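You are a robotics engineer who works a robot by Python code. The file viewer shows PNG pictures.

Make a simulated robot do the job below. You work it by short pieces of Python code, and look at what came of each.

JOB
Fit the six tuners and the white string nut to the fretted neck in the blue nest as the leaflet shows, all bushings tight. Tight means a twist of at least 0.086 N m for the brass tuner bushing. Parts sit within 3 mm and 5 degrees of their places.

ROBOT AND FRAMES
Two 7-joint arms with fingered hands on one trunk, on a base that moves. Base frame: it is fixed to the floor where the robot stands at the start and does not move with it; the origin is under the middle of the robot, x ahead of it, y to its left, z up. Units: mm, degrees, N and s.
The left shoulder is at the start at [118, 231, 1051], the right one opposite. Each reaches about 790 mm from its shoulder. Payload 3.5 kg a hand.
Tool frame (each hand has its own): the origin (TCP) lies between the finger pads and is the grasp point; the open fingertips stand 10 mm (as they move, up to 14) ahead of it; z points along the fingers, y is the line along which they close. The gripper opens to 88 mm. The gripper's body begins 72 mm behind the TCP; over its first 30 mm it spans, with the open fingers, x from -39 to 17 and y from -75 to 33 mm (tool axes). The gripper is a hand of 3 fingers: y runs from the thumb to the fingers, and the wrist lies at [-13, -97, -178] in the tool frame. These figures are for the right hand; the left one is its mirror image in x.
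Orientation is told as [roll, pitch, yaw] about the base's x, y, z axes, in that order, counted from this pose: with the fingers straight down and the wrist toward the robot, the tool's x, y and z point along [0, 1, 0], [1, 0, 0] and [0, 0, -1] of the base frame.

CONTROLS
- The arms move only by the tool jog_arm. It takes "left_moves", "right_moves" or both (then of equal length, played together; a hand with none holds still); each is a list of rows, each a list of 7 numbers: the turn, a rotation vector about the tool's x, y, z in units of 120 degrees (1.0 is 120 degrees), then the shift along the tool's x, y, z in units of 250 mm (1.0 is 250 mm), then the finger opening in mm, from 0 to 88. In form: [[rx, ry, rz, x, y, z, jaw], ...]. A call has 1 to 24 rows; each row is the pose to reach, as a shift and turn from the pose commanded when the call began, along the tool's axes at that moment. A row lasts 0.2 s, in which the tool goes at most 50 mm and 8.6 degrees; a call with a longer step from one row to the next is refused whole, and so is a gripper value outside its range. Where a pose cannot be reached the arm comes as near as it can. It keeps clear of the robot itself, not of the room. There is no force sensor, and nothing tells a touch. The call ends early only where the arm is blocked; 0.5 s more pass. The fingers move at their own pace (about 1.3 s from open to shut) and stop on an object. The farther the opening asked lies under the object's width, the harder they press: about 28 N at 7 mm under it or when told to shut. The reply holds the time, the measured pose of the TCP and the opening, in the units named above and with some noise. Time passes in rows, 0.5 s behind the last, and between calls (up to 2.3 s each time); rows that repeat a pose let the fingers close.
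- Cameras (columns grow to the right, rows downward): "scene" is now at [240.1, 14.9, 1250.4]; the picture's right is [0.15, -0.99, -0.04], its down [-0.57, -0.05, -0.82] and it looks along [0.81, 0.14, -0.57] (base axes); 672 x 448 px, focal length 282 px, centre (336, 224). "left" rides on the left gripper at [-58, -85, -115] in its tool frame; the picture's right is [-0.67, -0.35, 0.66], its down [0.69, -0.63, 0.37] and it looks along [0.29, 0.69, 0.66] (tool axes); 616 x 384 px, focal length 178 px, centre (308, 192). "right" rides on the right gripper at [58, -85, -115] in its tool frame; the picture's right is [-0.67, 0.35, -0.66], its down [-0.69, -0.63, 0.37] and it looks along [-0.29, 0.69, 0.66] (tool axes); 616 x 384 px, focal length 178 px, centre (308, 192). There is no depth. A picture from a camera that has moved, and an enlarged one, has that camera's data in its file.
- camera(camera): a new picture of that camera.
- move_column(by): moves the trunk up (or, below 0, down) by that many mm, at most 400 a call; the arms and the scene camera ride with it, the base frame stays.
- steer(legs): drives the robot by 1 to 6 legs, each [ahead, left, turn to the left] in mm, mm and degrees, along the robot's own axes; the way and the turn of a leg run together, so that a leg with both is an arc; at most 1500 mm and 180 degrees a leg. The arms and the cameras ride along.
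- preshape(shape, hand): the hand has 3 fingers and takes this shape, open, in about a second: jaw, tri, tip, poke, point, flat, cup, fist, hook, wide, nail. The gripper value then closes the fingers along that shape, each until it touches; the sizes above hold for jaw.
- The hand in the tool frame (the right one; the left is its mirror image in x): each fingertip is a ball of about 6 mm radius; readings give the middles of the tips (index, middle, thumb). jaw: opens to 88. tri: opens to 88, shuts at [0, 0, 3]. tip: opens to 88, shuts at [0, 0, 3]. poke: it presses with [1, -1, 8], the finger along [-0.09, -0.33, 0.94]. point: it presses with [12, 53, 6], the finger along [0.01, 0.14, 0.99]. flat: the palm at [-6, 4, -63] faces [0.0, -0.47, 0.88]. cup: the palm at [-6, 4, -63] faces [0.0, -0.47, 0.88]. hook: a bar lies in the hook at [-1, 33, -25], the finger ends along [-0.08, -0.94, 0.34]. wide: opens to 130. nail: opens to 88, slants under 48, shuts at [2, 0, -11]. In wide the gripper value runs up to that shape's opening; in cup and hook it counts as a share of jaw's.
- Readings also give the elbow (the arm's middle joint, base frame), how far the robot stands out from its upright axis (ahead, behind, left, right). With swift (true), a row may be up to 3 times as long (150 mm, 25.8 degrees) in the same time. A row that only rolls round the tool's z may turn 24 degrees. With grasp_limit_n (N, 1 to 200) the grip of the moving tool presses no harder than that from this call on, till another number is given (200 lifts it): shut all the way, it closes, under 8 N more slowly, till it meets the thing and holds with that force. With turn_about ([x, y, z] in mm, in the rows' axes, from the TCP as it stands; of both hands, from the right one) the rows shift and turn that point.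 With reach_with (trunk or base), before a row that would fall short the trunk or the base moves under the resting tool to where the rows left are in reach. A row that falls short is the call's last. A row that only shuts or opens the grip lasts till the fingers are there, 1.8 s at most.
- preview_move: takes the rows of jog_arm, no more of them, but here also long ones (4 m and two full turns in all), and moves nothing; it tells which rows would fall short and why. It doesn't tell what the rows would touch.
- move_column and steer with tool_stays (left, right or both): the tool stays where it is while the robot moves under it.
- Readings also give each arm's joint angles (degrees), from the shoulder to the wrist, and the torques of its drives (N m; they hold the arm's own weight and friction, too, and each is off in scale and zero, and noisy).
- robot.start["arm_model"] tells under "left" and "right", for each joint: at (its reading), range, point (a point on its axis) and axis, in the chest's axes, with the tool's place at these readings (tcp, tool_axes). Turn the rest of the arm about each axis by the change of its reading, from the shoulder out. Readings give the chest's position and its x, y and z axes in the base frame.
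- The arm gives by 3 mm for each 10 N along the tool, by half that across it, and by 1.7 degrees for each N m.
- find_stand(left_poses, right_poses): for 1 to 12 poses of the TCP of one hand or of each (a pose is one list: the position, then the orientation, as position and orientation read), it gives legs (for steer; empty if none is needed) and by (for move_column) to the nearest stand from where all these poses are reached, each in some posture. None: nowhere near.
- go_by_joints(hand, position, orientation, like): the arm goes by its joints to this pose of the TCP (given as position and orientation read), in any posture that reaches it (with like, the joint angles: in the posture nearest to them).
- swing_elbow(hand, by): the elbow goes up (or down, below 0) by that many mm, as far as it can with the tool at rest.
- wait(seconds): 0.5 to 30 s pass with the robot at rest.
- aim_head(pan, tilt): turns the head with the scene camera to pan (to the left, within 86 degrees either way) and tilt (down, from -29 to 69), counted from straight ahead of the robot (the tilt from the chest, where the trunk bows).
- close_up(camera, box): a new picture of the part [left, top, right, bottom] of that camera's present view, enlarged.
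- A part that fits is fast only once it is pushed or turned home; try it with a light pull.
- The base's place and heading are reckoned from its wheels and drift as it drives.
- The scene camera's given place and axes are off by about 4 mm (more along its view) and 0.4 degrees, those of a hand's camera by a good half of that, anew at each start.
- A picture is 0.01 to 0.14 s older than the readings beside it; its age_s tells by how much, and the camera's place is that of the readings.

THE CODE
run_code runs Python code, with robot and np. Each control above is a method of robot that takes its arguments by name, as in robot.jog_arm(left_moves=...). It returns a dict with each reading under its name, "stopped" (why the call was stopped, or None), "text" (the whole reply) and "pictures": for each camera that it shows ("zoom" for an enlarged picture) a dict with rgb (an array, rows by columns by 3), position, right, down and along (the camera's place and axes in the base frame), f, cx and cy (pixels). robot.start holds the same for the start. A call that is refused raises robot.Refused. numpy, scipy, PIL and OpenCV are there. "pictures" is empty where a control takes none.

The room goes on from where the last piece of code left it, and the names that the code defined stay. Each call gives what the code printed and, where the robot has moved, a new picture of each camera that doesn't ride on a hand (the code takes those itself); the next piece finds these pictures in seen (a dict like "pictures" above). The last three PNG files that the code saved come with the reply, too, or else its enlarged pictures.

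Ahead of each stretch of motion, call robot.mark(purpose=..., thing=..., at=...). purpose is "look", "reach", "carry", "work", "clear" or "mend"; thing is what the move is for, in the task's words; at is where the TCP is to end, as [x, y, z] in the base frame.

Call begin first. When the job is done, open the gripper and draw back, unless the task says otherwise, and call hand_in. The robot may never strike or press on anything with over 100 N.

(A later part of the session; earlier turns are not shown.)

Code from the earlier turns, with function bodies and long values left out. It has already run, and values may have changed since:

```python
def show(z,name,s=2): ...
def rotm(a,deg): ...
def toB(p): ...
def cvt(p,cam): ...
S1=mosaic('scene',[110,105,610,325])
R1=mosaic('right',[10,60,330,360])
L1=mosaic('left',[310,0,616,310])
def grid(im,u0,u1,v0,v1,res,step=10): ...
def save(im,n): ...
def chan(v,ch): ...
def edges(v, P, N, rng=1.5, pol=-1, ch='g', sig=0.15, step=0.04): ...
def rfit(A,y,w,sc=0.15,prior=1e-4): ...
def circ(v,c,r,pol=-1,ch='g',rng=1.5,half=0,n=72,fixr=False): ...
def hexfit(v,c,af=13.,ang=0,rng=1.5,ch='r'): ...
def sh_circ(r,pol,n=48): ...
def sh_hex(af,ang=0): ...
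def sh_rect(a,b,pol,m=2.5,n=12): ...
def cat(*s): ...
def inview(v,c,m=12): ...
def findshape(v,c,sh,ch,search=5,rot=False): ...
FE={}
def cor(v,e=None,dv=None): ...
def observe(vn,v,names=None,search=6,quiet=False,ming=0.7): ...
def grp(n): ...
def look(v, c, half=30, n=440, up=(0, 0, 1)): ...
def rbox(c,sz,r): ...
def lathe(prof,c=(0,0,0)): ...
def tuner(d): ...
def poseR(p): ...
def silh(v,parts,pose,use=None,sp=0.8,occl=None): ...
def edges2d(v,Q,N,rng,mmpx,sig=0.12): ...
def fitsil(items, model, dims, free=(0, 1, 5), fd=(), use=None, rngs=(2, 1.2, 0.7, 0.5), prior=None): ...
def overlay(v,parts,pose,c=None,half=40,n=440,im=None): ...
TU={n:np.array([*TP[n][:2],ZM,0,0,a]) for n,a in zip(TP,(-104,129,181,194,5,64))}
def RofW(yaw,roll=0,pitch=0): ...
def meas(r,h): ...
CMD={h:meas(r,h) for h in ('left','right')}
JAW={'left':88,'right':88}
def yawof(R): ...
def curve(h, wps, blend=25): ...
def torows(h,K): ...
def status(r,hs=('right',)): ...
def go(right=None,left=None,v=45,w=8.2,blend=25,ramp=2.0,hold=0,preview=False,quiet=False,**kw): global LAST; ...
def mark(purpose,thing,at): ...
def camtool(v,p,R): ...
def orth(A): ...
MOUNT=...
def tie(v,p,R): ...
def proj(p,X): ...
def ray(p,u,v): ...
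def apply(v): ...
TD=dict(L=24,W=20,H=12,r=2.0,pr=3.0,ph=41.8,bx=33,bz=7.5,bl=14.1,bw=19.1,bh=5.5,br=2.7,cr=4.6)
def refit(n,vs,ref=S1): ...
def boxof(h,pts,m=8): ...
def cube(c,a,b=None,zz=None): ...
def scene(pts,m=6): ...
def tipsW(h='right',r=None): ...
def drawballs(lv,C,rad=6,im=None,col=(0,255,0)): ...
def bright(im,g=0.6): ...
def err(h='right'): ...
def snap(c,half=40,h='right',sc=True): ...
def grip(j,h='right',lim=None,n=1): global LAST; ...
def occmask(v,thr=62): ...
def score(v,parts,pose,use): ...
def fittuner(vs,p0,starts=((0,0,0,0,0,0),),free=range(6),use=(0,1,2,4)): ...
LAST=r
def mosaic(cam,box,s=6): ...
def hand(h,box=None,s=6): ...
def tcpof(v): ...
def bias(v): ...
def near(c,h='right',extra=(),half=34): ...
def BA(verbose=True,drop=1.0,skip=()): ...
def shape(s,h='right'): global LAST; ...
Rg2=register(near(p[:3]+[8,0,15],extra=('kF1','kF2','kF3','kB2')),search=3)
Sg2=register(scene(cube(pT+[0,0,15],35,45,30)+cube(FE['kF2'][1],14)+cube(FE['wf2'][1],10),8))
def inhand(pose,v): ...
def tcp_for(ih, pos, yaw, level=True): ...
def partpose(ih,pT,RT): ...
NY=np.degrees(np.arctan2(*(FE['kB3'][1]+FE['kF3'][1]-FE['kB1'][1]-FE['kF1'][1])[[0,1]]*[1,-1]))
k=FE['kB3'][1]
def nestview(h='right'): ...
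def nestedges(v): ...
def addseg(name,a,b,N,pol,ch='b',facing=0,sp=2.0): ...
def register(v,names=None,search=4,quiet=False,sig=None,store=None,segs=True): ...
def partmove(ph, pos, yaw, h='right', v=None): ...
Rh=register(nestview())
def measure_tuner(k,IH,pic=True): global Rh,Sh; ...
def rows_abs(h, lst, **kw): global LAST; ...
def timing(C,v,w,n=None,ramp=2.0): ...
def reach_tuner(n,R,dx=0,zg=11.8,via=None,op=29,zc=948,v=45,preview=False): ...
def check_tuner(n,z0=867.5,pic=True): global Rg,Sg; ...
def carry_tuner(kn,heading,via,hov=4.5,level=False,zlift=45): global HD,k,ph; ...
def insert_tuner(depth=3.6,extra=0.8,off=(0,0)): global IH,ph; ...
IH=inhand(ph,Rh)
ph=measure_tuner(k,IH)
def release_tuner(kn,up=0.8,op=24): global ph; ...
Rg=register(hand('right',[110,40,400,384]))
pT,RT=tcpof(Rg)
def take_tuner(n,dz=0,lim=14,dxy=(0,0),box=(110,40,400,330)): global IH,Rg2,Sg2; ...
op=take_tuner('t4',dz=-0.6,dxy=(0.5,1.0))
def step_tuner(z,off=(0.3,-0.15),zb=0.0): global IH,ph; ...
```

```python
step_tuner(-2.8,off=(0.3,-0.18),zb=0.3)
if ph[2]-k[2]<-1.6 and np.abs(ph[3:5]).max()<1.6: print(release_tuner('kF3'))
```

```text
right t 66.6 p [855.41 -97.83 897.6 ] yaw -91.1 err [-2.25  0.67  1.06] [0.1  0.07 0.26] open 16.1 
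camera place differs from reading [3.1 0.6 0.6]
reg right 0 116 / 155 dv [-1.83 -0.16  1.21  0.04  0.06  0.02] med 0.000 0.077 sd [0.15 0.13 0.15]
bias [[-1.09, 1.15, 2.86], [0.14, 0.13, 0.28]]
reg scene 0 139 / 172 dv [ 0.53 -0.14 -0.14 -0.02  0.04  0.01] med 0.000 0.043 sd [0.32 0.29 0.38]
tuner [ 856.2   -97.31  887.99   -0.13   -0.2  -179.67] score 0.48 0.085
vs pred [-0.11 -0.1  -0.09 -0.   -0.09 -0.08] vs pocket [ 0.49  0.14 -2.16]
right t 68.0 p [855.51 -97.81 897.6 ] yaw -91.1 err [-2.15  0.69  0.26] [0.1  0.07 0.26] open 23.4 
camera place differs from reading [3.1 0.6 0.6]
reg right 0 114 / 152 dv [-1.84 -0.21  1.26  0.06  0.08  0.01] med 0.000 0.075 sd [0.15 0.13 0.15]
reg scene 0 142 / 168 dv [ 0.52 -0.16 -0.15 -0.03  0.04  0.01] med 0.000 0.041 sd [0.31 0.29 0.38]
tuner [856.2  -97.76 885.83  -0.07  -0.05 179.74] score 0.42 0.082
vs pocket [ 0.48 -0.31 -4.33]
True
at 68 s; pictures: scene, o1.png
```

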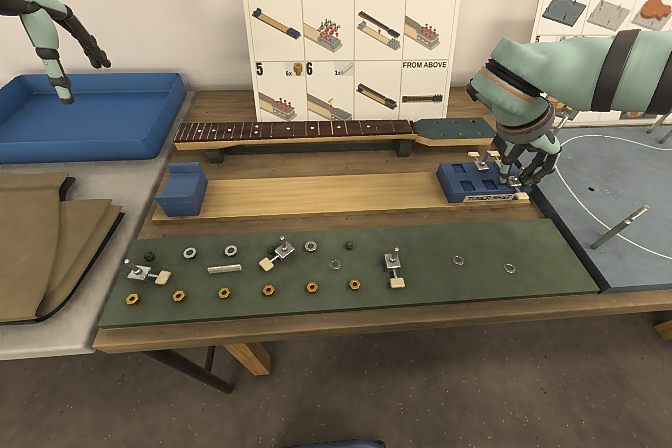

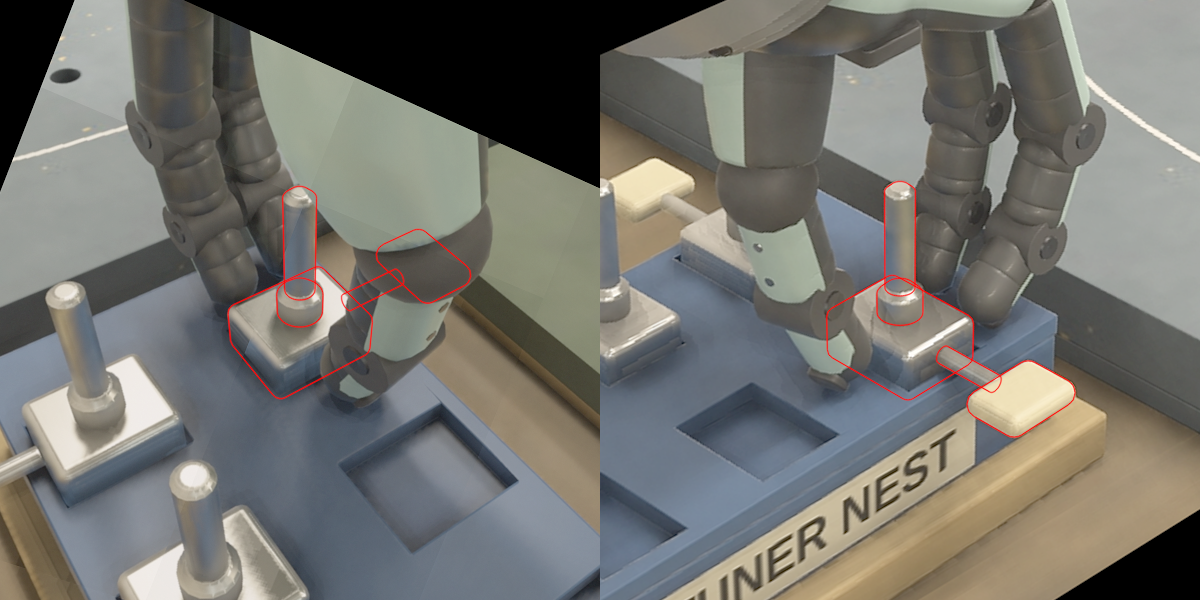

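```python
def hand(h,box=None,s=6):
    v=mosaic(h,box,s) if box is not None else cvt(robot.camera(camera=h)['pictures'][h],h)
    p,R=meas(LAST,h);t,A=MOUNT[h]
    d=v['position']-R@t-p
    if np.abs(d).max()>=4.5: print('camera place differs from reading',d.round(1))
    return tie(v,p+d*(0.5 if np.abs(d).max()<4.5 else 1.0),R)
B0=np.array([-0.9,-0.3,1.6])
tgt=reach_tuner('t3',-90.8,dx=0.3)
Rg=register(hand('right',[60,20,400,330]))
ps,_,e=fitsil([(TU['t3'],[Rg])],tuner,TD,free=(0,1),use=(0,1,2,4));print((ps[0]-TU['t3']).round(2))
pT,RT=tcpof(Rg);bt=(ps[0][:3]-pT)@RT;print('body in tool',bt.round(2),np.round(bias(Rg),2).tolist())
save(bright(overlay(Rg,tuner(TD),ps[0],half=42,n=600)),'o1.png')
```

```text
right t 71.4 p [721.34 139.48 879.6 ] yaw -90.9 err [-2.72  0.26  1.9 ] [-0.    0.   -0.05] open 30.6 
reg right 2 110 / 111 dv [ 0.5   0.33  0.02 -0.03 -0.02  0.09] med 0.006 0.013 sd [0.18 0.09 0.15]
[-0.04  0.02  0.    0.    0.    0.  ]
body in tool [ 1.12  0.65 11.56] [[-1.76, 0.4, 1.25], [-0.03, -0.02, 0.04]]
at 71 s; pictures: scene, o1.png
```

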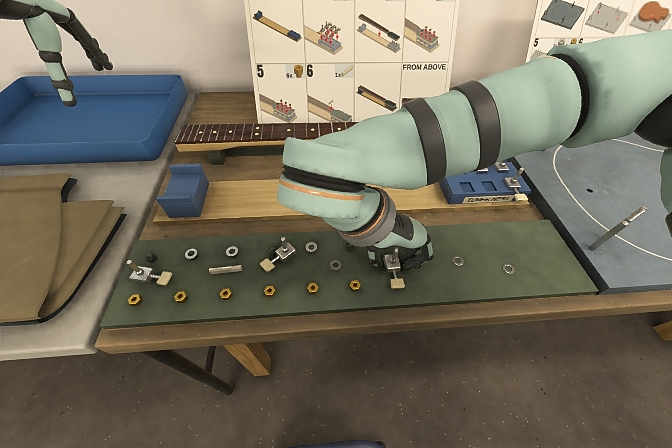

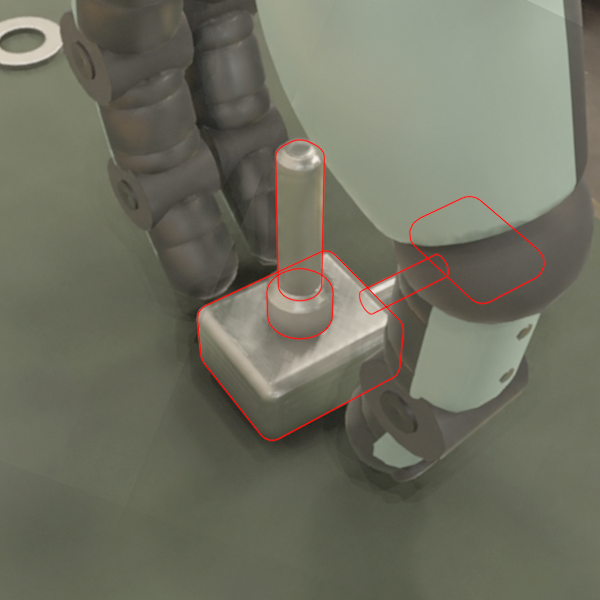

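```python
d=RT@(bt-[0.5,-0.5,11.7])
op=take_tuner('t3',dz=0,dxy=tuple(d[:2]),box=(60,20,400,330))
assert 13<op<20
BN=np.array([-1.7,0.8,1.3])
carry_tuner('kF2',180,[([800,5,935],None,None)],hov=3.5,zlift=45)
```

```text
right t 73.2 p [722.82 137.62 879.7 ] yaw -90.9 err [-1.85 -0.43  2.  ] [-0.    0.   -0.05] open 16.5 
reg right 2 110 / 111 dv [-0.68 -0.02 -0.72 -0.05  0.01  0.1 ] med 0.009 0.018 sd [0.18 0.09 0.15]
reg scene 2 0 / 0 dv [-0.03  0.01  0.05  0.    0.    0.01] med 0.006 0.000 sd [0.33 0.32 0.41]
moved [ 0.09  0.24  0.21 -1.12  0.07 -3.23] in hand [ 0.53 -1.47 11.41]
right t 75.7 p [856.96 -60.77 905.9 ] yaw -88.0 err [ 0.1  -0.98  2.13] [-0.3   0.09  0.08] open 16.3 
reg right 0 96 / 125 dv [-0.66  1.17  0.07  0.09 -0.01  0.  ] med 0.000 0.059 sd [0.19 0.12 0.17]
bias [[-0.37, 0.3, 2.02], [-0.21, 0.08, 0.08]]
reg scene 0 136 / 160 dv [ 0.33  0.04 -0.04 -0.03  0.04  0.01] med 0.000 0.052 sd [0.31 0.28 0.37]
tuner [ 857.06  -57.71  894.2    -1.65    0.27 -180.05] score 0.55 0.091
vs pred [ 0.12  0.34 -0.18 -0.7   0.27 -0.3 ] vs pocket [ 1.43 -0.2   4.04]
at 76 s; pictures: scene, o0.png, o1.png
```

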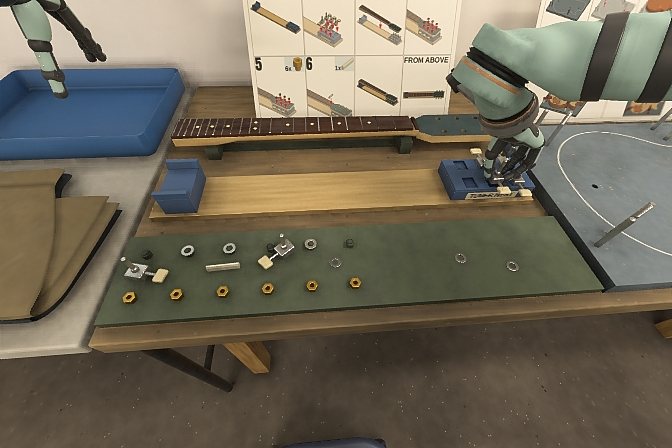

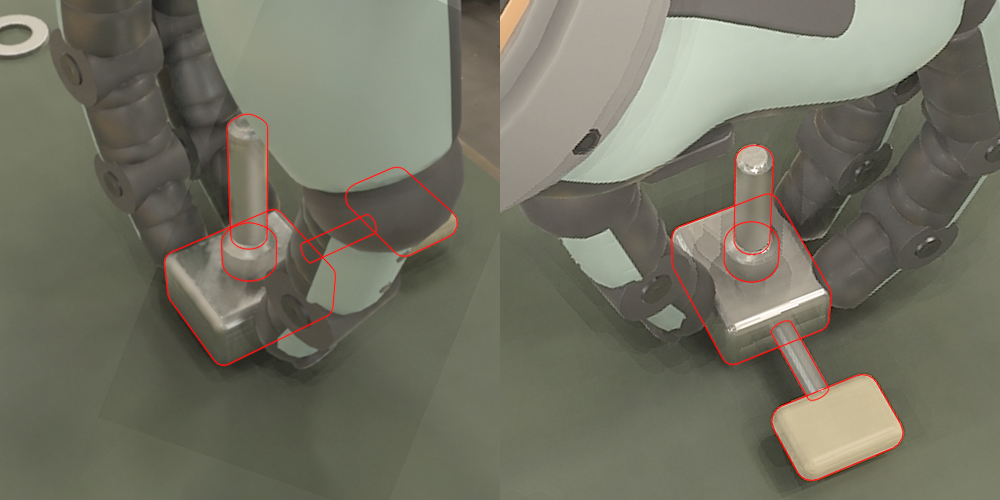

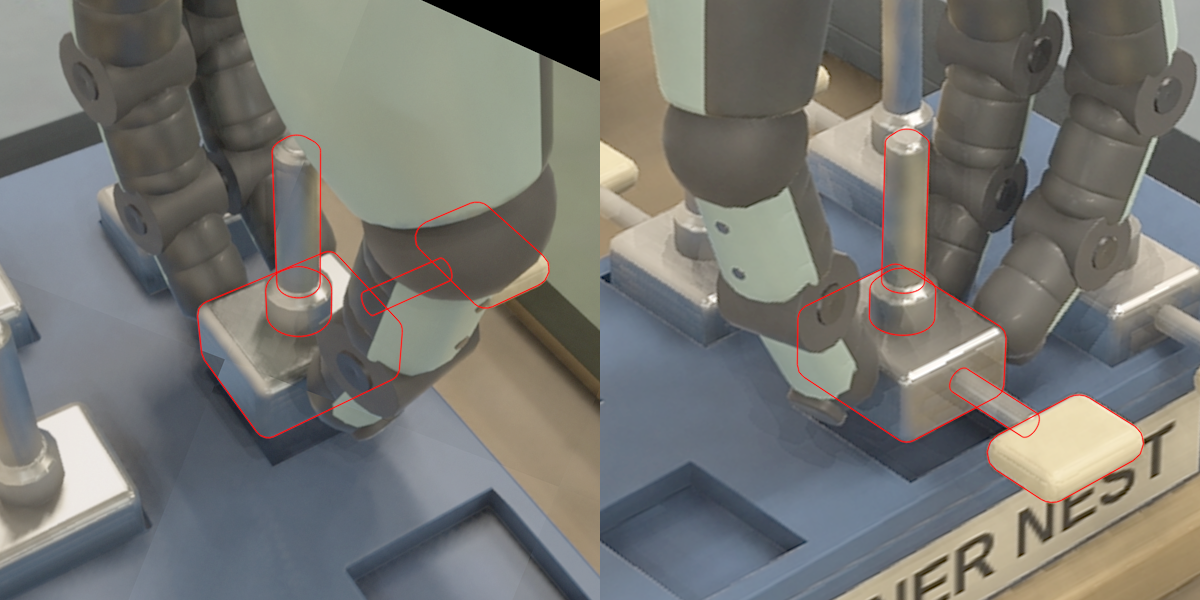

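```python
def finish_tuner(kn,depth=2.8):
    step_tuner(0.7,off=(0.3,-0.15),zb=0.3)
    e=ph[:2]-k[:2]-[0.3,-0.15]
    if np.abs(e).max()>0.55 or np.abs(ph[3:5]).max()>1.5: print('not centred');return False
    step_tuner(-depth,off=(0.27,-0.17),zb=0.3)
    if ph[2]-k[2]<-1.5 and np.abs(ph[3:5]).max()<1.8: return release_tuner(kn)
    print('not entered');return False
print(finish_tuner('kF2'))
```

```text
right t 76.6 p [854.94 -60.86 902.  ] yaw -88.0 err [-0.85 -1.44  1.83] [ 0.04  0.08 -0.13] open 16.0 
reg right 0 97 / 124 dv [-0.1   0.68  0.28  0.03 -0.04 -0.01] med 0.000 0.073 sd [0.18 0.11 0.18]
bias [[-0.59, -0.36, 3.04], [0.07, 0.04, -0.14]]
reg scene 0 128 / 161 dv [ 0.39  0.03 -0.07 -0.04  0.04  0.02] med 0.000 0.054 sd [0.31 0.28 0.37]
tuner [855.51 -58.33 891.55  -0.67   0.29 180.96] score 0.57 0.083
vs pred [-0.22 -0.06 -0.02 -0.39  0.25  1.02] vs pocket [-0.12 -0.82  1.4 ]
not centred
False
at 77 s; pictures: scene, o1.png
```

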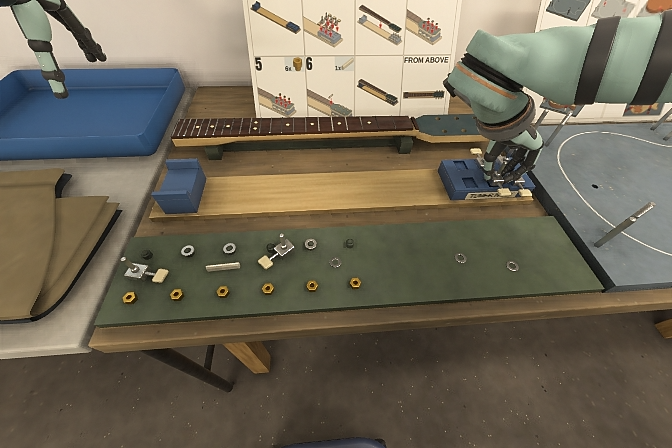

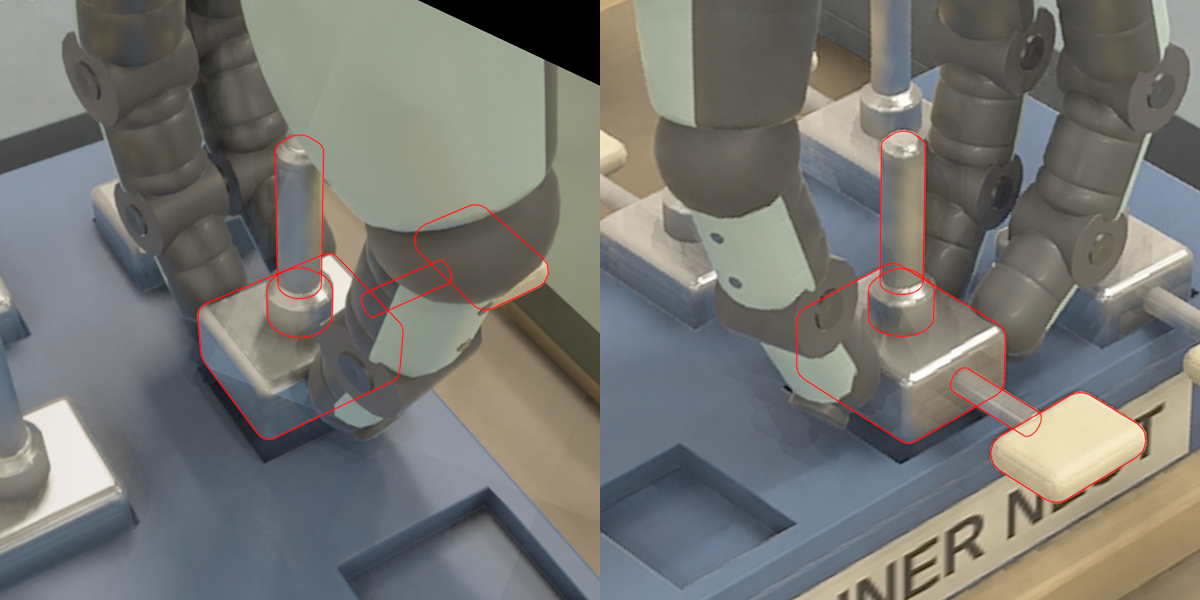

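```python
print(finish_tuner('kF2'))
```

```text
right t 77.1 p [854.62 -59.19 901.  ] yaw -88.6 err [-1.63 -0.58  1.8 ] [ 0.21 -0.23  0.07] open 16.0 
reg right 0 102 / 129 dv [ 0.08  0.21  1.36  0.   -0.02  0.01] med 0.000 0.063 sd [0.18 0.11 0.18]
bias [[-0.73, 0.22, 3.09], [0.22, -0.25, 0.08]]
reg scene 0 133 / 156 dv [ 0.4  -0.01 -0.05 -0.04  0.04  0.01] med 0.000 0.050 sd [0.31 0.28 0.37]
tuner [ 855.69  -57.01  890.66    0.37    0.14 -179.64] score 0.55 0.086
vs pred [-0.15  0.04  0.05  0.52 -0.14 -0.02] vs pocket [0.06 0.5  0.5 ]
not centred
False
at 77 s; pictures: scene, o1.png
```

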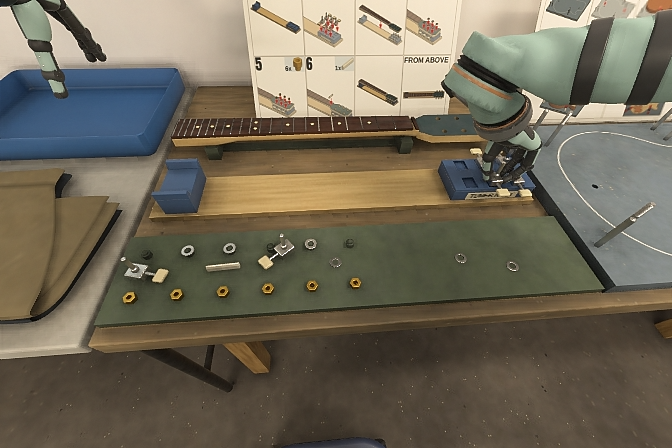

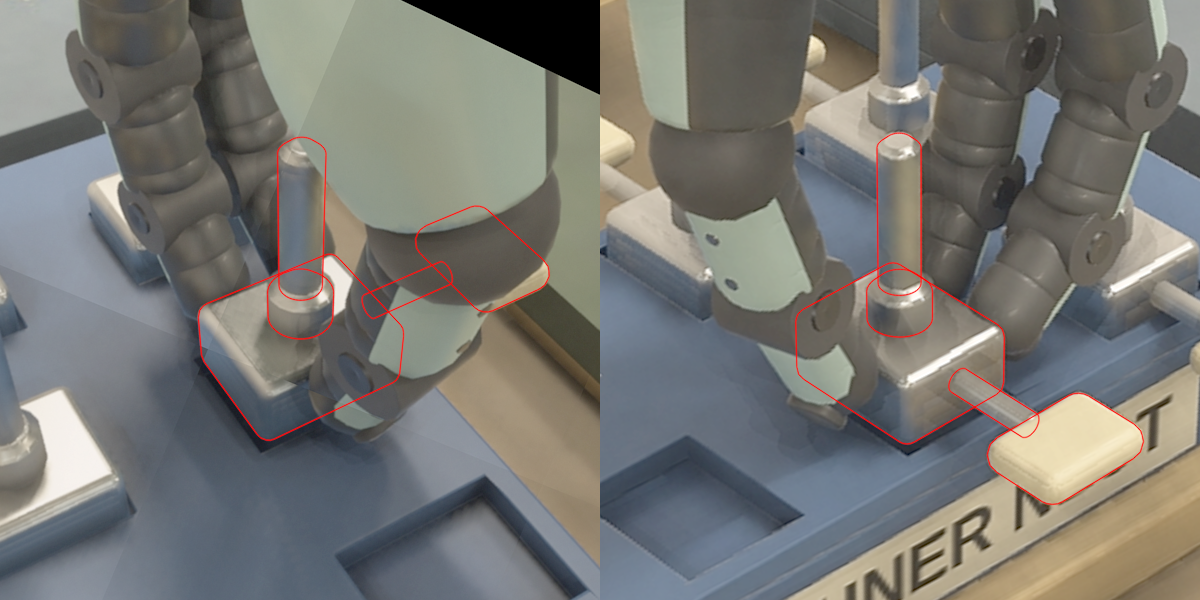

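```python
IH=inhand(ph,Rh);c0=CMD['right'][0].copy()
go(right=[(c0+[0.2,-0.38,0],None,None),(c0+[0.2,-0.38,-3.4],None,None)],v=2,blend=0.1,ramp=0.5)
ph=measure_tuner(k,IH)
if ph[2]-k[2]<-1.5 and np.abs(ph[3:5]).max()<1.8: print(release_tuner('kF2'))
```

```text
right t 77.7 p [854.88 -58.93 901.3 ] yaw -88.6 err [-1.57  0.05  5.5 ] [ 0.22 -0.53  0.08] open 16.6 
reg right 0 99 / 130 dv [-0.64  0.3  -0.26  0.05  0.01  0.02] med 0.000 0.059 sd [0.18 0.1  0.17]
bias [[-1.16, 0.34, 4.97], [0.27, -0.52, 0.11]]
reg scene 0 133 / 160 dv [ 0.39 -0.03 -0.07 -0.04  0.04  0.01] med 0.000 0.059 sd [0.31 0.28 0.37]
tuner [ 855.18  -56.8   890.16   -0.32   -0.05 -179.06] score 0.52 0.092
vs pred [-0.34  0.46  1.01 -0.64 -0.46  0.55] vs pocket [-0.45  0.72  0.  ]
at 78 s; pictures: scene, o1.png
```

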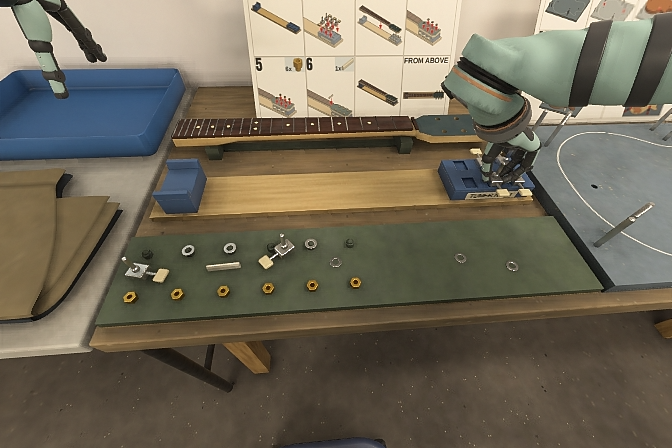

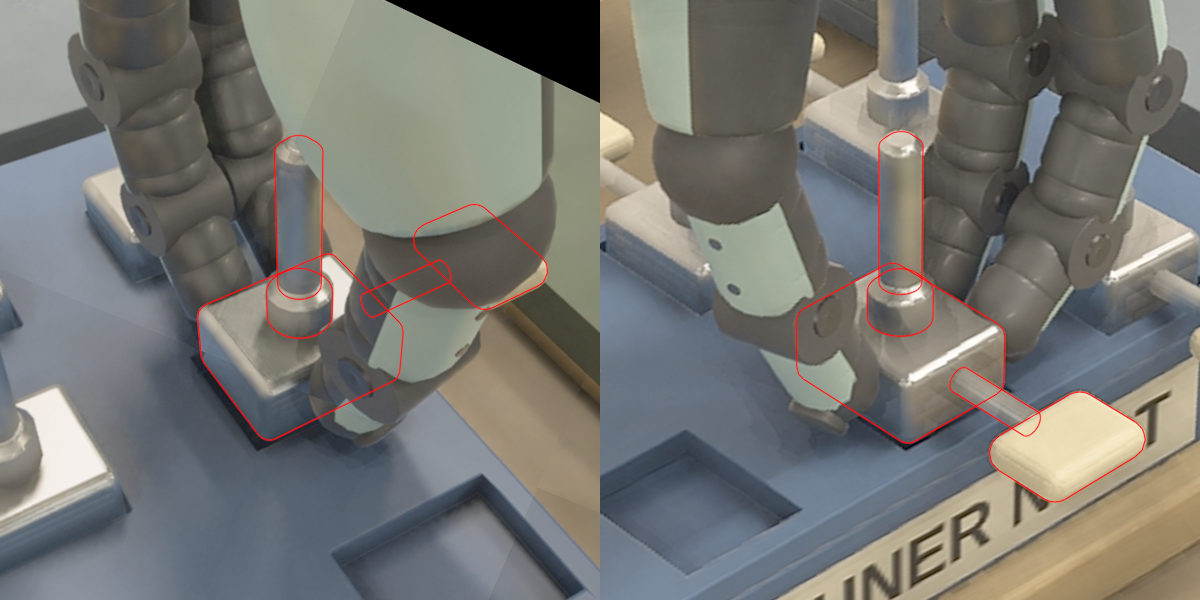

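```python
def slide_in(dz0=1.3,gain=1.3,off=(0.27,-0.15),down=1.6):
    global IH,ph
    IH=inhand(ph,Rh);c0=CMD['right'][0].copy();d=np.r_[(k[:2]+off-ph[:2])*gain,0]
    dy=((HD-ph[5]+180)%360-180);Rn=rotm([0,0,1],dy)@CMD['right'][1];up=np.array([0,0,dz0])
    rows_abs('right',[(c0+up+d*0.2,Rn,0),(c0+up+d*0.5,Rn,0),(c0+up+d*0.8,Rn,0),(c0+up+d,Rn,0),(c0+up+d*0.85-[0,0,down/2],Rn,0),(c0+up+d*0.8-[0,0,down],Rn,0)])
    ph=measure_tuner(k,IH)
slide_in()
if ph[2]-k[2]<-1.5 and np.abs(ph[3:5]).max()<1.8: print(release_tuner('kF2'))
```

```text
right t 79.0 p [856.11 -59.51 899.1 ] yaw -89.4 err [-1.1   0.37  3.6 ] [ 0.01 -0.23 -0.05] open 16.5 
reg right 0 99 / 124 dv [-0.67  0.19  0.63  0.04  0.02  0.05] med 0.000 0.056 sd [0.17 0.1  0.17]
bias [[-0.99, 0.54, 4.05], [0.05, -0.21, -0.0]]
reg scene 0 130 / 157 dv [ 0.45 -0.01 -0.1  -0.03  0.05  0.01] med 0.000 0.050 sd [0.31 0.29 0.37]
tuner [ 856.    -57.56  888.24    1.29   -1.15 -179.69] score 0.43 0.097
vs pred [-0.07 -0.03 -0.69  1.4  -0.79  0.26] vs pocket [ 0.37 -0.05 -1.92]
right t 80.5 p [856.36 -59.77 898.9 ] yaw -89.4 err [-0.84  0.12  2.6 ] [ 0.01 -0.23 -0.05] open 24.2 
reg right 0 102 / 127 dv [-0.65  0.19  0.57  0.01  0.02  0.04] med 0.000 0.058 sd [0.17 0.1  0.17]
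reg scene 0 130 / 168 dv [ 0.41  0.01 -0.04 -0.03  0.04  0.  ] med 0.000 0.065 sd [0.31 0.29 0.37]
tuner [855.77 -57.55 885.68  -0.62  -0.6  179.88] score 0.42 0.091
vs pocket [ 0.14 -0.04 -4.48]
True
at 80 s; pictures: scene, o1.png
```

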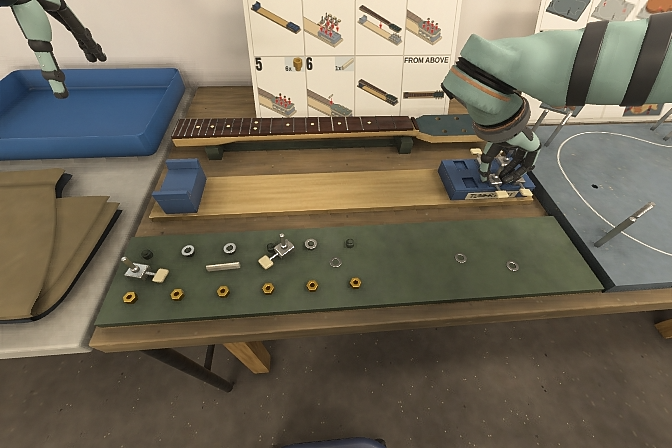

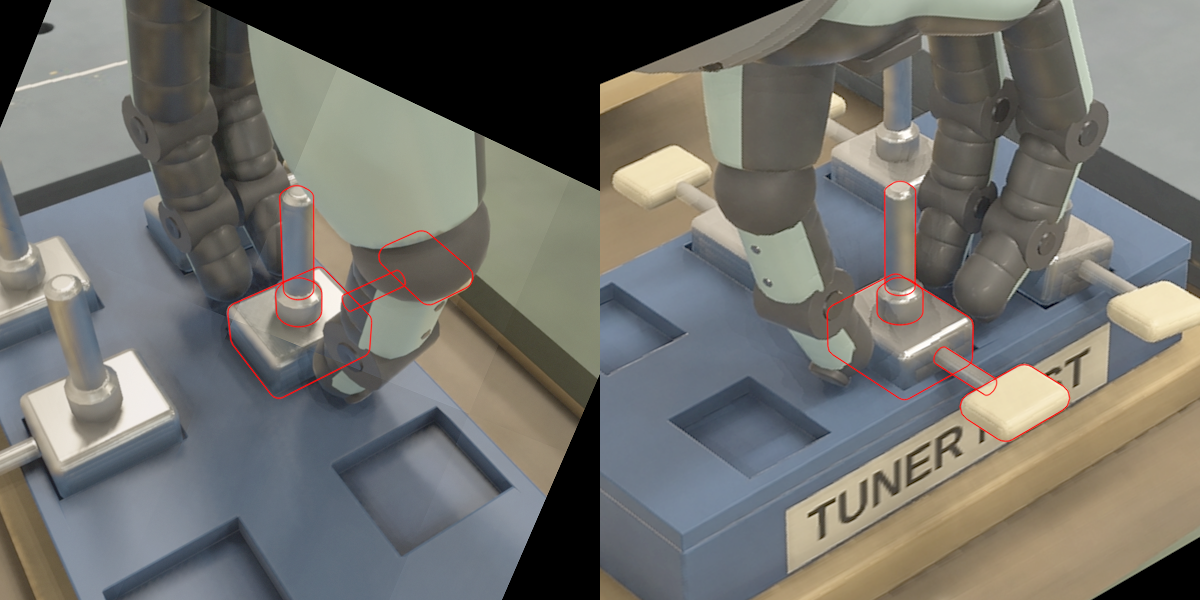

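```python
PD=dict(r=5.5,h=8,r2=3.9,h2=11,r3=2.5,h3=12.5)
def peg(d): return [lathe([(d['r'],0),(d['r'],d['h'])]),lathe([(d['r2'],d['h']),(d['r2'],d['h2']),(d['r3'],d['h3'])])]
pg6=np.array([757.2,197.0,867.5,0,0,0]);pg4=np.array([756.95,312.9,867.5,0,0,0]);pg1=np.array([756.5,486.8,867.5,0,0,0])
ims=[bright(overlay(v,peg(PD),pg,c=pg[:3]+[0,0,5],half=22,n=440),0.5) for v,pg in ((S1,pg6),(S1,pg4),(S1,pg1),(R1,pg6),(R1,pg4),(L1,pg1))]
save(np.vstack([np.hstack(ims[:3]),np.hstack(ims[3:])]),'o1.png')
for n,pg in (('t2',pg4),('t1',pg1),('t1',FE['b1'][1]),('t2',FE['w5'][1])): print(n,((pg[:3]-TU[n][:3])@poseR(TU[n])).round(1))
def tilty(yaw,t): return RofW(yaw)@rotm([0,1,0],t)
print(tilty(0,20)[:,2])
for y,t in ((39.4,0),(39.4,10),(39.4,-10)): print('t2',y,t,reach_tuner('t2',tilty(y,t),preview=True))
for y,t in ((-14.6,15),(-14.6,20),(-14.6,25),(-14.6,30),(-14.6,35)): print('t1',y,t,reach_tuner('t1',tilty(y,t),preview=True))
```

```text
t2 [ 12.3 -16.5  -0.1]
t1 [-5.9 27.9 -0. ]
t1 [ 10.5 -34.9   7.8]
t2 [-32.5  20.2   9.4]
[ 0.          0.34202014 -0.93969262]
t2 39.4 0 (22, 'every row is in reach')
t2 39.4 10 (22, 'every row is in reach')
t2 39.4 -10 (22, 'every row is in reach')
t1 -14.6 15 (20, "right hand would fall short: row 16, 17, 18, 19, 20 (row 16: the arm would meet the robot's body; short by 10.0 mm and 1.0 degrees; the last pose is in reach with the trunk moved by 50.0 mm; with reach_with the robot looks for a place from which the rows are in reach)")
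t1 -14.6 20 (20, 'every row is in reach')
t1 -14.6 25 (20, 'every row is in reach')
t1 -14.6 30 (20, 'every row is in reach')
t1 -14.6 35 (20, 'every row is in reach')
at 80 s; pictures: scene, o1.png
```

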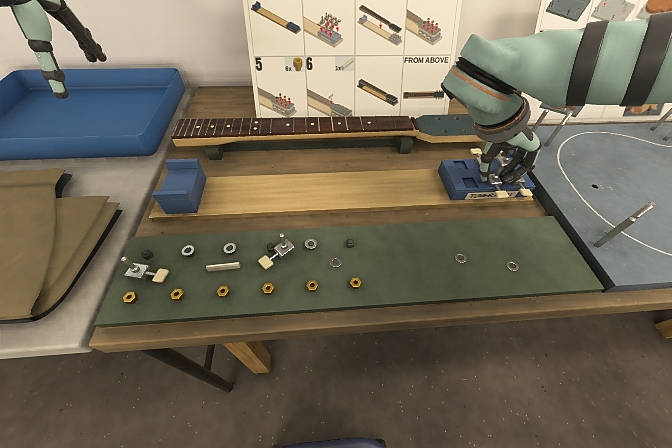

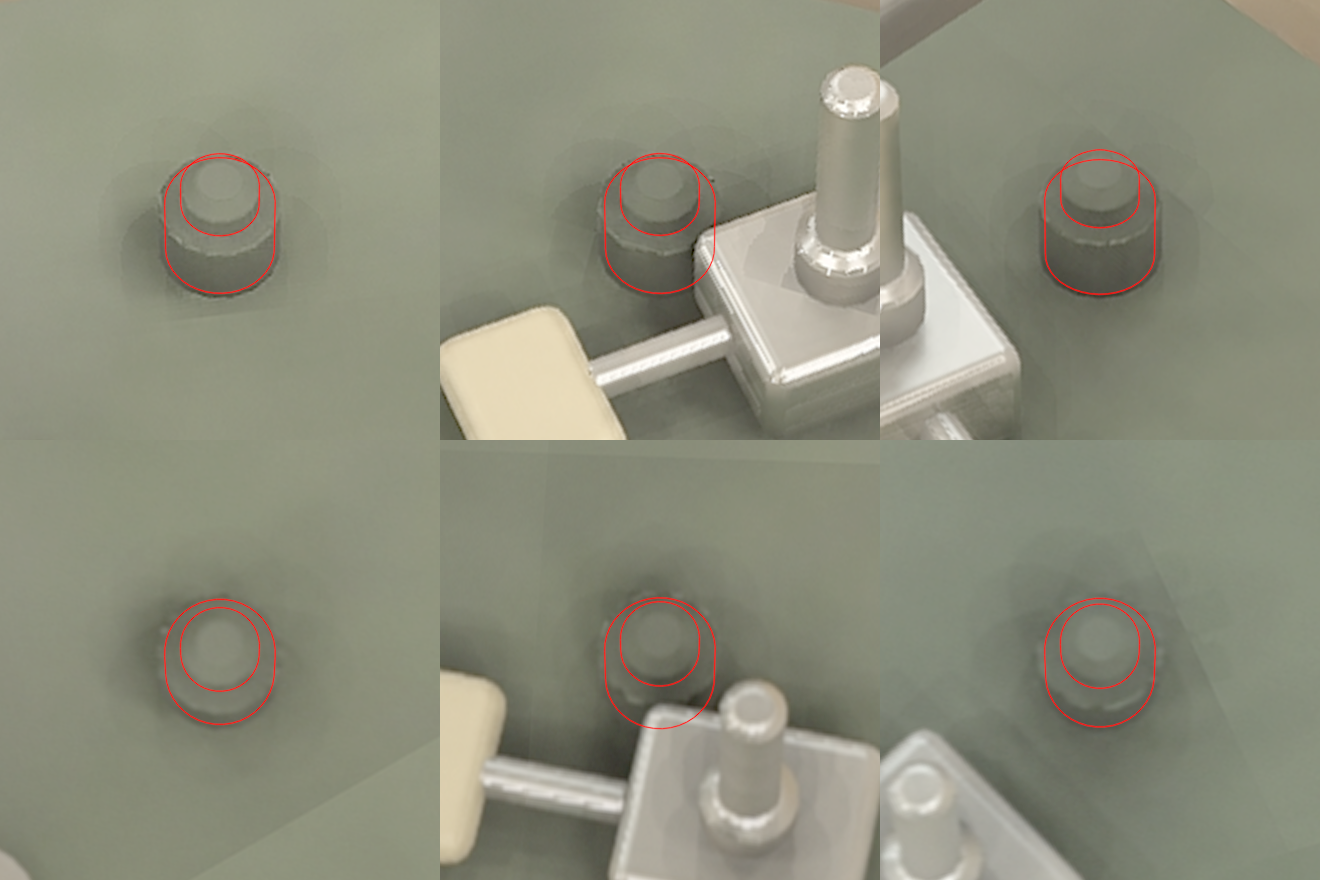

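```python
def padtarget(n,R,dx,zp=8.8):
    p=TU[n];return np.array([p[0],p[1],867.5+zp])+rotm([0,0,1],p[5])[:,0]*dx-R@[0,-0.5,3.0]
R=tilty(39.4,10);tgt=padtarget('t2',R,-1.0);c0=CMD['right'][0].copy()
mark('reach','tuner',tgt)
wp=[([c0[0],c0[1],948],None,None),(tgt-B0+[0,0,50],R,40)]
r=go(right=wp,v=45,blend=20,ramp=0.5)
shape('tip')
def matreg(h='right',box=(60,20,420,384)): return register(hand(h,list(box)),segs=True)
Rg=matreg();print(np.round(bias(Rg),2).tolist());show(Rg,'R.png',0.5)
ps,_,e=fitsil([(TU['t2'],[Rg])],tuner,TD,free=(0,1,5),use=(0,1,2,4));print((ps[0]-TU['t2']).round(2))
```

```text
right t 85.0 p [752.43 291.75 927.8 ] yaw 39.2 err [-1.85 -0.6   0.15] [-0.05  0.22 -0.15] open 38.9 
right t 85.9 p [751.4  292.88 929.5 ] yaw 39.2 err [-2.88  0.52  1.85] [ 0.09  0.2  -0.15] open 81.4 
reg right 11 0 / 0 dv [ 0.19 -0.33  0.21 -0.03 -0.06 -0.03] med 0.022 0.000 sd [0.04 0.09 0.08]
[[-1.88, -0.03, 1.55], [0.07, 0.14, -0.18]]
[0.06 0.02 0.   0.   0.   0.12]
at 86 s; pictures: scene, R.png
```

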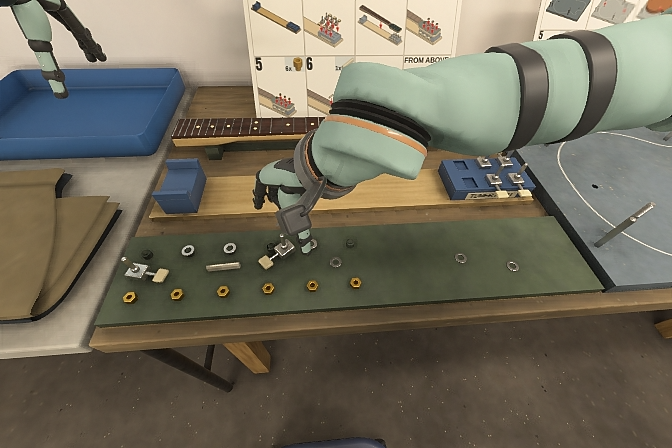

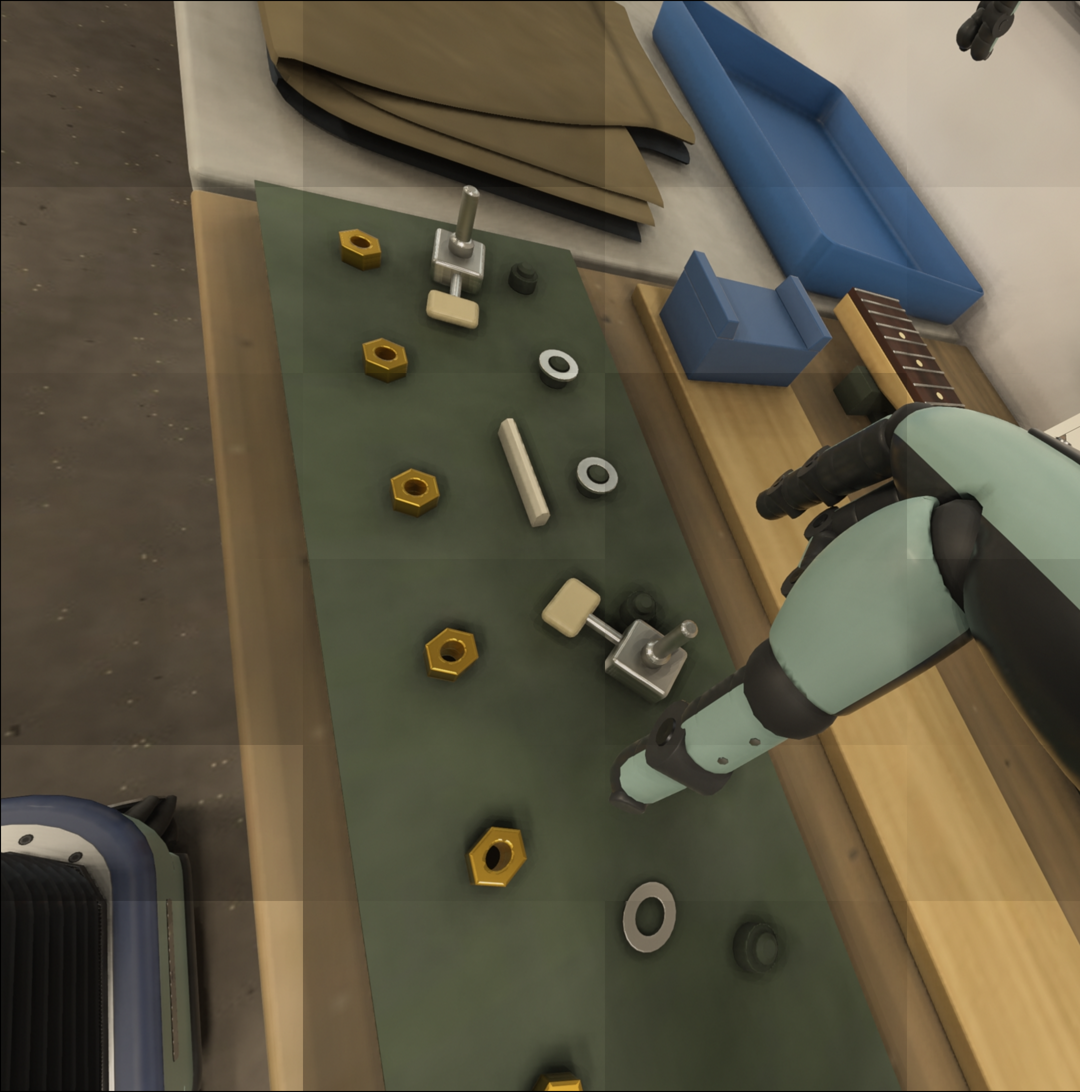

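```python
Rmat=Rg
B,_=bias(Rg);JAW['right']=29
go(right=[(tgt-B+[0,0,25],None,29),(tgt-B,None,29)],v=7,ramp=0.5)
Rg=matreg(box=(60,60,400,330));pT,RT=tcpof(Rg);print('off target',(pT-tgt).round(2),((pT-tgt)@RT).round(2))
Sg=register(scene(cube(TU['t2'][:3]+[0,0,15],45,45,25)+cube(FE['b3'][1],10)+cube(FE['b5'][1],10),4),segs=False)
ps,_,e=fitsil([(TU['t2'],[Rg,Sg])],tuner,TD,free=(0,1,5),use=(0,1,2,4));print((ps[0]-TU['t2']).round(2))
save(np.hstack([bright(overlay(v,tuner(TD),ps[0],half=42,n=600)) for v in (Rg,Sg)]),'o1.png')
```

```text
right t 88.0 p [752.6  293.01 879.2 ] yaw 39.2 err [-2.67  0.92  1.49] [ 0.09  0.2  -0.15] open 30.2 
reg right 9 0 / 0 dv [ 1.37  0.29  0.08 -0.06 -0.1  -0.01] med 0.022 0.000 sd [0.04 0.08 0.08]
off target [1.18 0.83 0.3 ] [-0.05  1.44 -0.32]
reg scene 4 0 / 0 dv [-0.01  0.04  0.28 -0.01  0.01  0.02] med 0.018 0.000 sd [0.26 0.29 0.25]
[0.03 0.03 0.   0.   0.   0.13]
at 88 s; pictures: scene, o1.png
```

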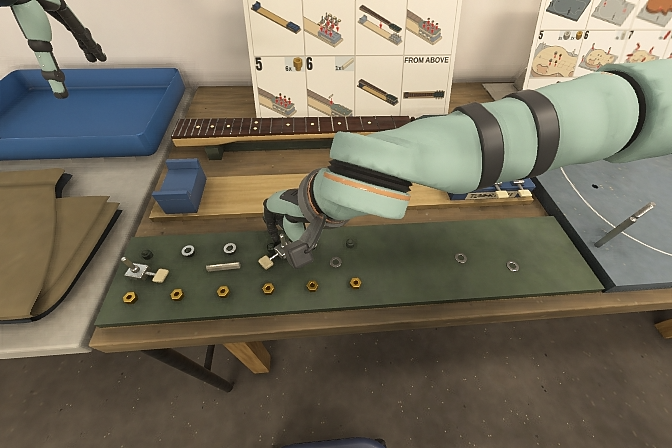

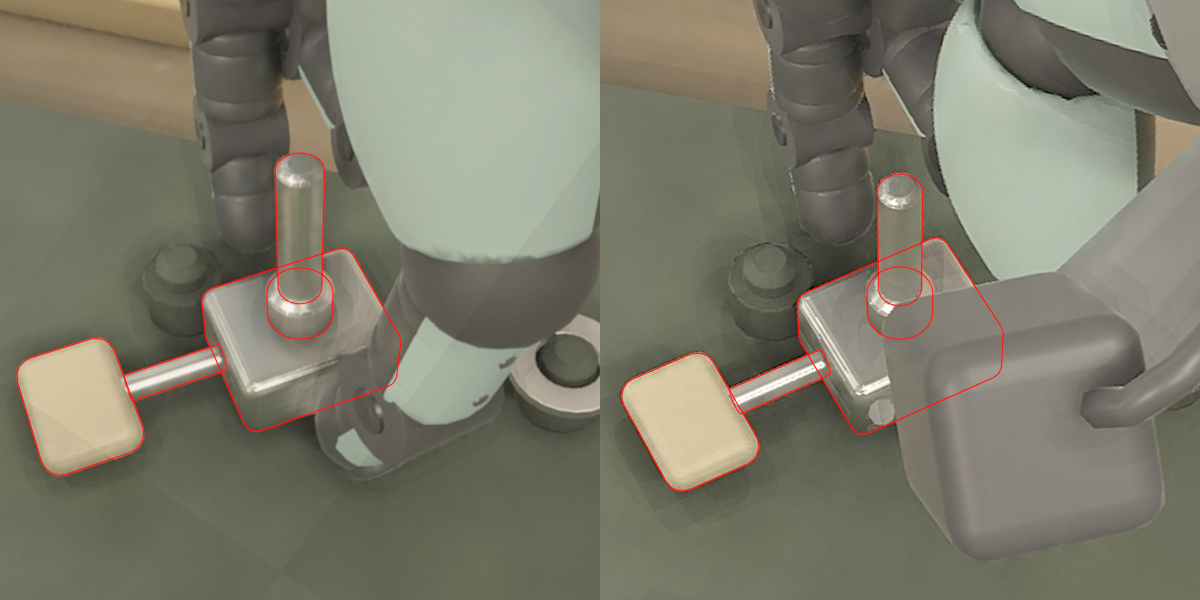

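```python
def take_tuner(n,d=(0,0,0),lim=12,box=(60,60,400,330),feats=('b3','b5')):
    global IH,Rg2,Sg2
    c0=CMD['right'][0]+d
    r=rows_abs('right',([(c0,None,JAW['right'])] if np.abs(d).sum()>0.3 else [])+[(c0,None,0)],grasp_limit_n=lim)
    p=TU[n];Rg2=register(hand('right',list(box)))
    Sg2=register(scene(cube(p[:3]+[0,0,15],45,45,25)+[q for f in feats for q in cube(FE[f][1],10)],4),segs=False)
    ps,_,e=fitsil([(p,[Rg2,Sg2])],tuner,TD,free=range(6),use=(0,1,2,4),rngs=(3,2,1.2,0.7,0.5),prior=lambda x:(x[2:5]-p[2:5])*[0.5,0.1,0.1])
    IH=inhand(ps[0],Rg2);print('moved',(ps[0]-p).round(2),'in hand',IH[0].round(2),r['right_fingertips'])
    save(np.hstack([bright(overlay(v,tuner(TD),ps[0],half=42,n=500)) for v in (Rg2,Sg2)]),'o0.png')
    return r['right_opening']
op=take_tuner('t2',d=-(pT-tgt)*0.8)
```

```text
right t 89.7 p [751.48 290.86 879.2 ] yaw 39.2 err [-2.84 -0.56  1.73] [ 0.09  0.2  -0.15] open 17.1 
reg right 9 0 / 0 dv [ 1.26  0.28 -0.1  -0.07 -0.08 -0.04] med 0.017 0.000 sd [0.04 0.08 0.08]
reg scene 4 0 / 0 dv [ 0.    0.04  0.3  -0.01  0.01  0.02] med 0.018 0.000 sd [0.26 0.29 0.25]
moved [0.38 0.5  0.26 0.83 0.91 0.98] in hand [-0.13  0.36 11.31] [[0.0, 13.6, 2.8], [-7.3, -3.3, -44.4], [0.2, -12.6, 1.7]]
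at 90 s; pictures: scene, o0.png
```

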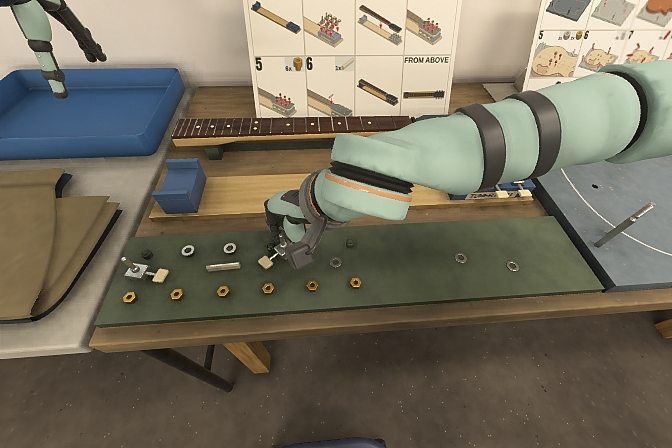

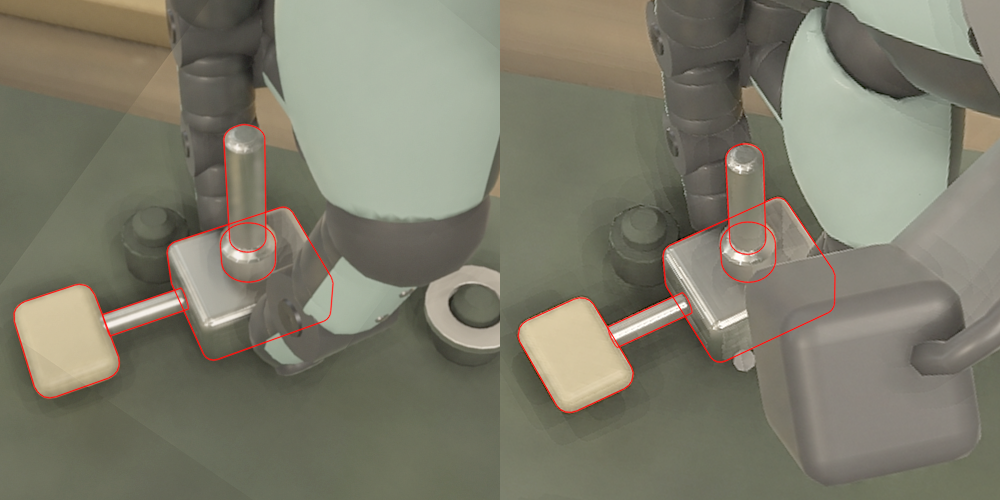

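```python
BN=np.array([-0.7,0.8,2.0])
k=FE['kB1'][1];HD=NY;pt,Rt=tcp_for(IH,k+[0,0,9],HD,level=True);c0=CMD['right'][0].copy()
mark('carry','tuner',pt-[0,0,12])
wp=[(c0+[0,0,42],None,None),(pt-BN+[0,22,16],Rt,None),(pt-BN,None,None)]
print(go(right=wp,v=40,blend=16,ramp=0.5,preview=True))
go(right=wp,v=40,blend=16,ramp=0.5)
ph=measure_tuner(k,IH)
```

```text
(21, 'every row is in reach')
right t 94.5 p [896.09 -18.45 910.6 ] yaw -90.8 err [-2.06 -0.72  2.33] [0.14 0.22 0.25] open 16.7 
reg right 0 82 / 104 dv [ 1.2  -0.05  0.48  0.05  0.03  0.04] med 0.000 0.045 sd [0.21 0.13 0.23]
bias [[-0.56, -0.58, 2.74], [0.18, 0.25, 0.29]]
reg scene 1 93 / 120 dv [ 0.15  0.07 -0.01 -0.01 -0.01 -0.01] med 0.021 0.047 sd [0.21 0.26 0.37]
tuner [899.42 -19.47 899.04   0.17   1.55  -0.3 ] score 0.57 0.093
vs pred [-0.15 -0.67 -0.85 -0.01  1.3  -0.74] vs pocket [-0.05 -2.01  8.88]
at 94 s; pictures: scene, o1.png
```

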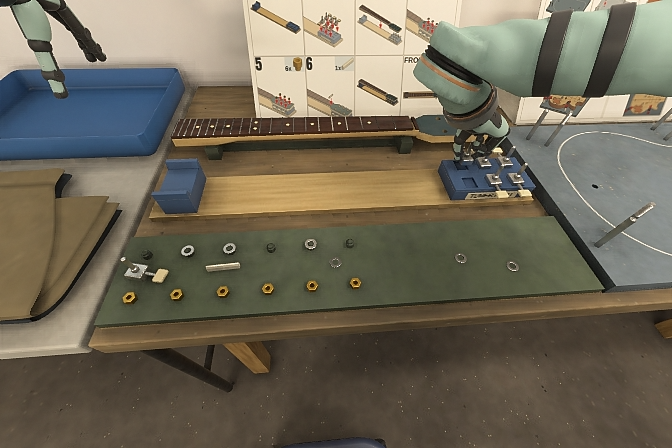

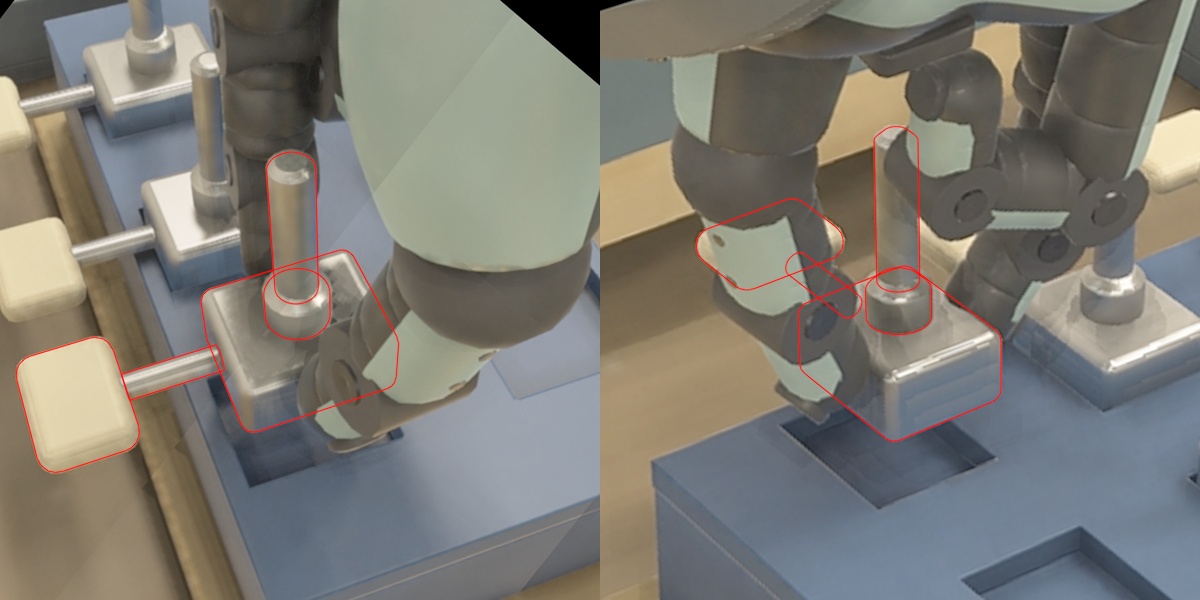

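```python
step_tuner(0.7,off=(0.4,-0.15),zb=0.3)
```

```text
right t 95.8 p [895.81 -16.98 901.5 ] yaw -90.8 err [-2.46 -1.12  1.77] [-0.02 -0.13 -0.18] open 16.7 
reg right 0 83 / 102 dv [-0.02  0.87  1.03  0.08  0.07  0.  ] med 0.000 0.063 sd [0.21 0.12 0.22]
bias [[-1.37, 0.12, 2.63], [0.05, -0.05, -0.18]]
reg scene 0 83 / 114 dv [ 0.19  0.08  0.07 -0.03  0.03  0.01] med 0.000 0.038 sd [0.35 0.26 0.41]
tuner [899.11 -16.81 890.52   0.06  -0.26  -0.45] score 0.55 0.093
vs pred [-0.01  0.15  0.06  0.18  0.05 -0.14] vs pocket [-0.37  0.66  0.36]
at 96 s; pictures: scene, o1.png
```

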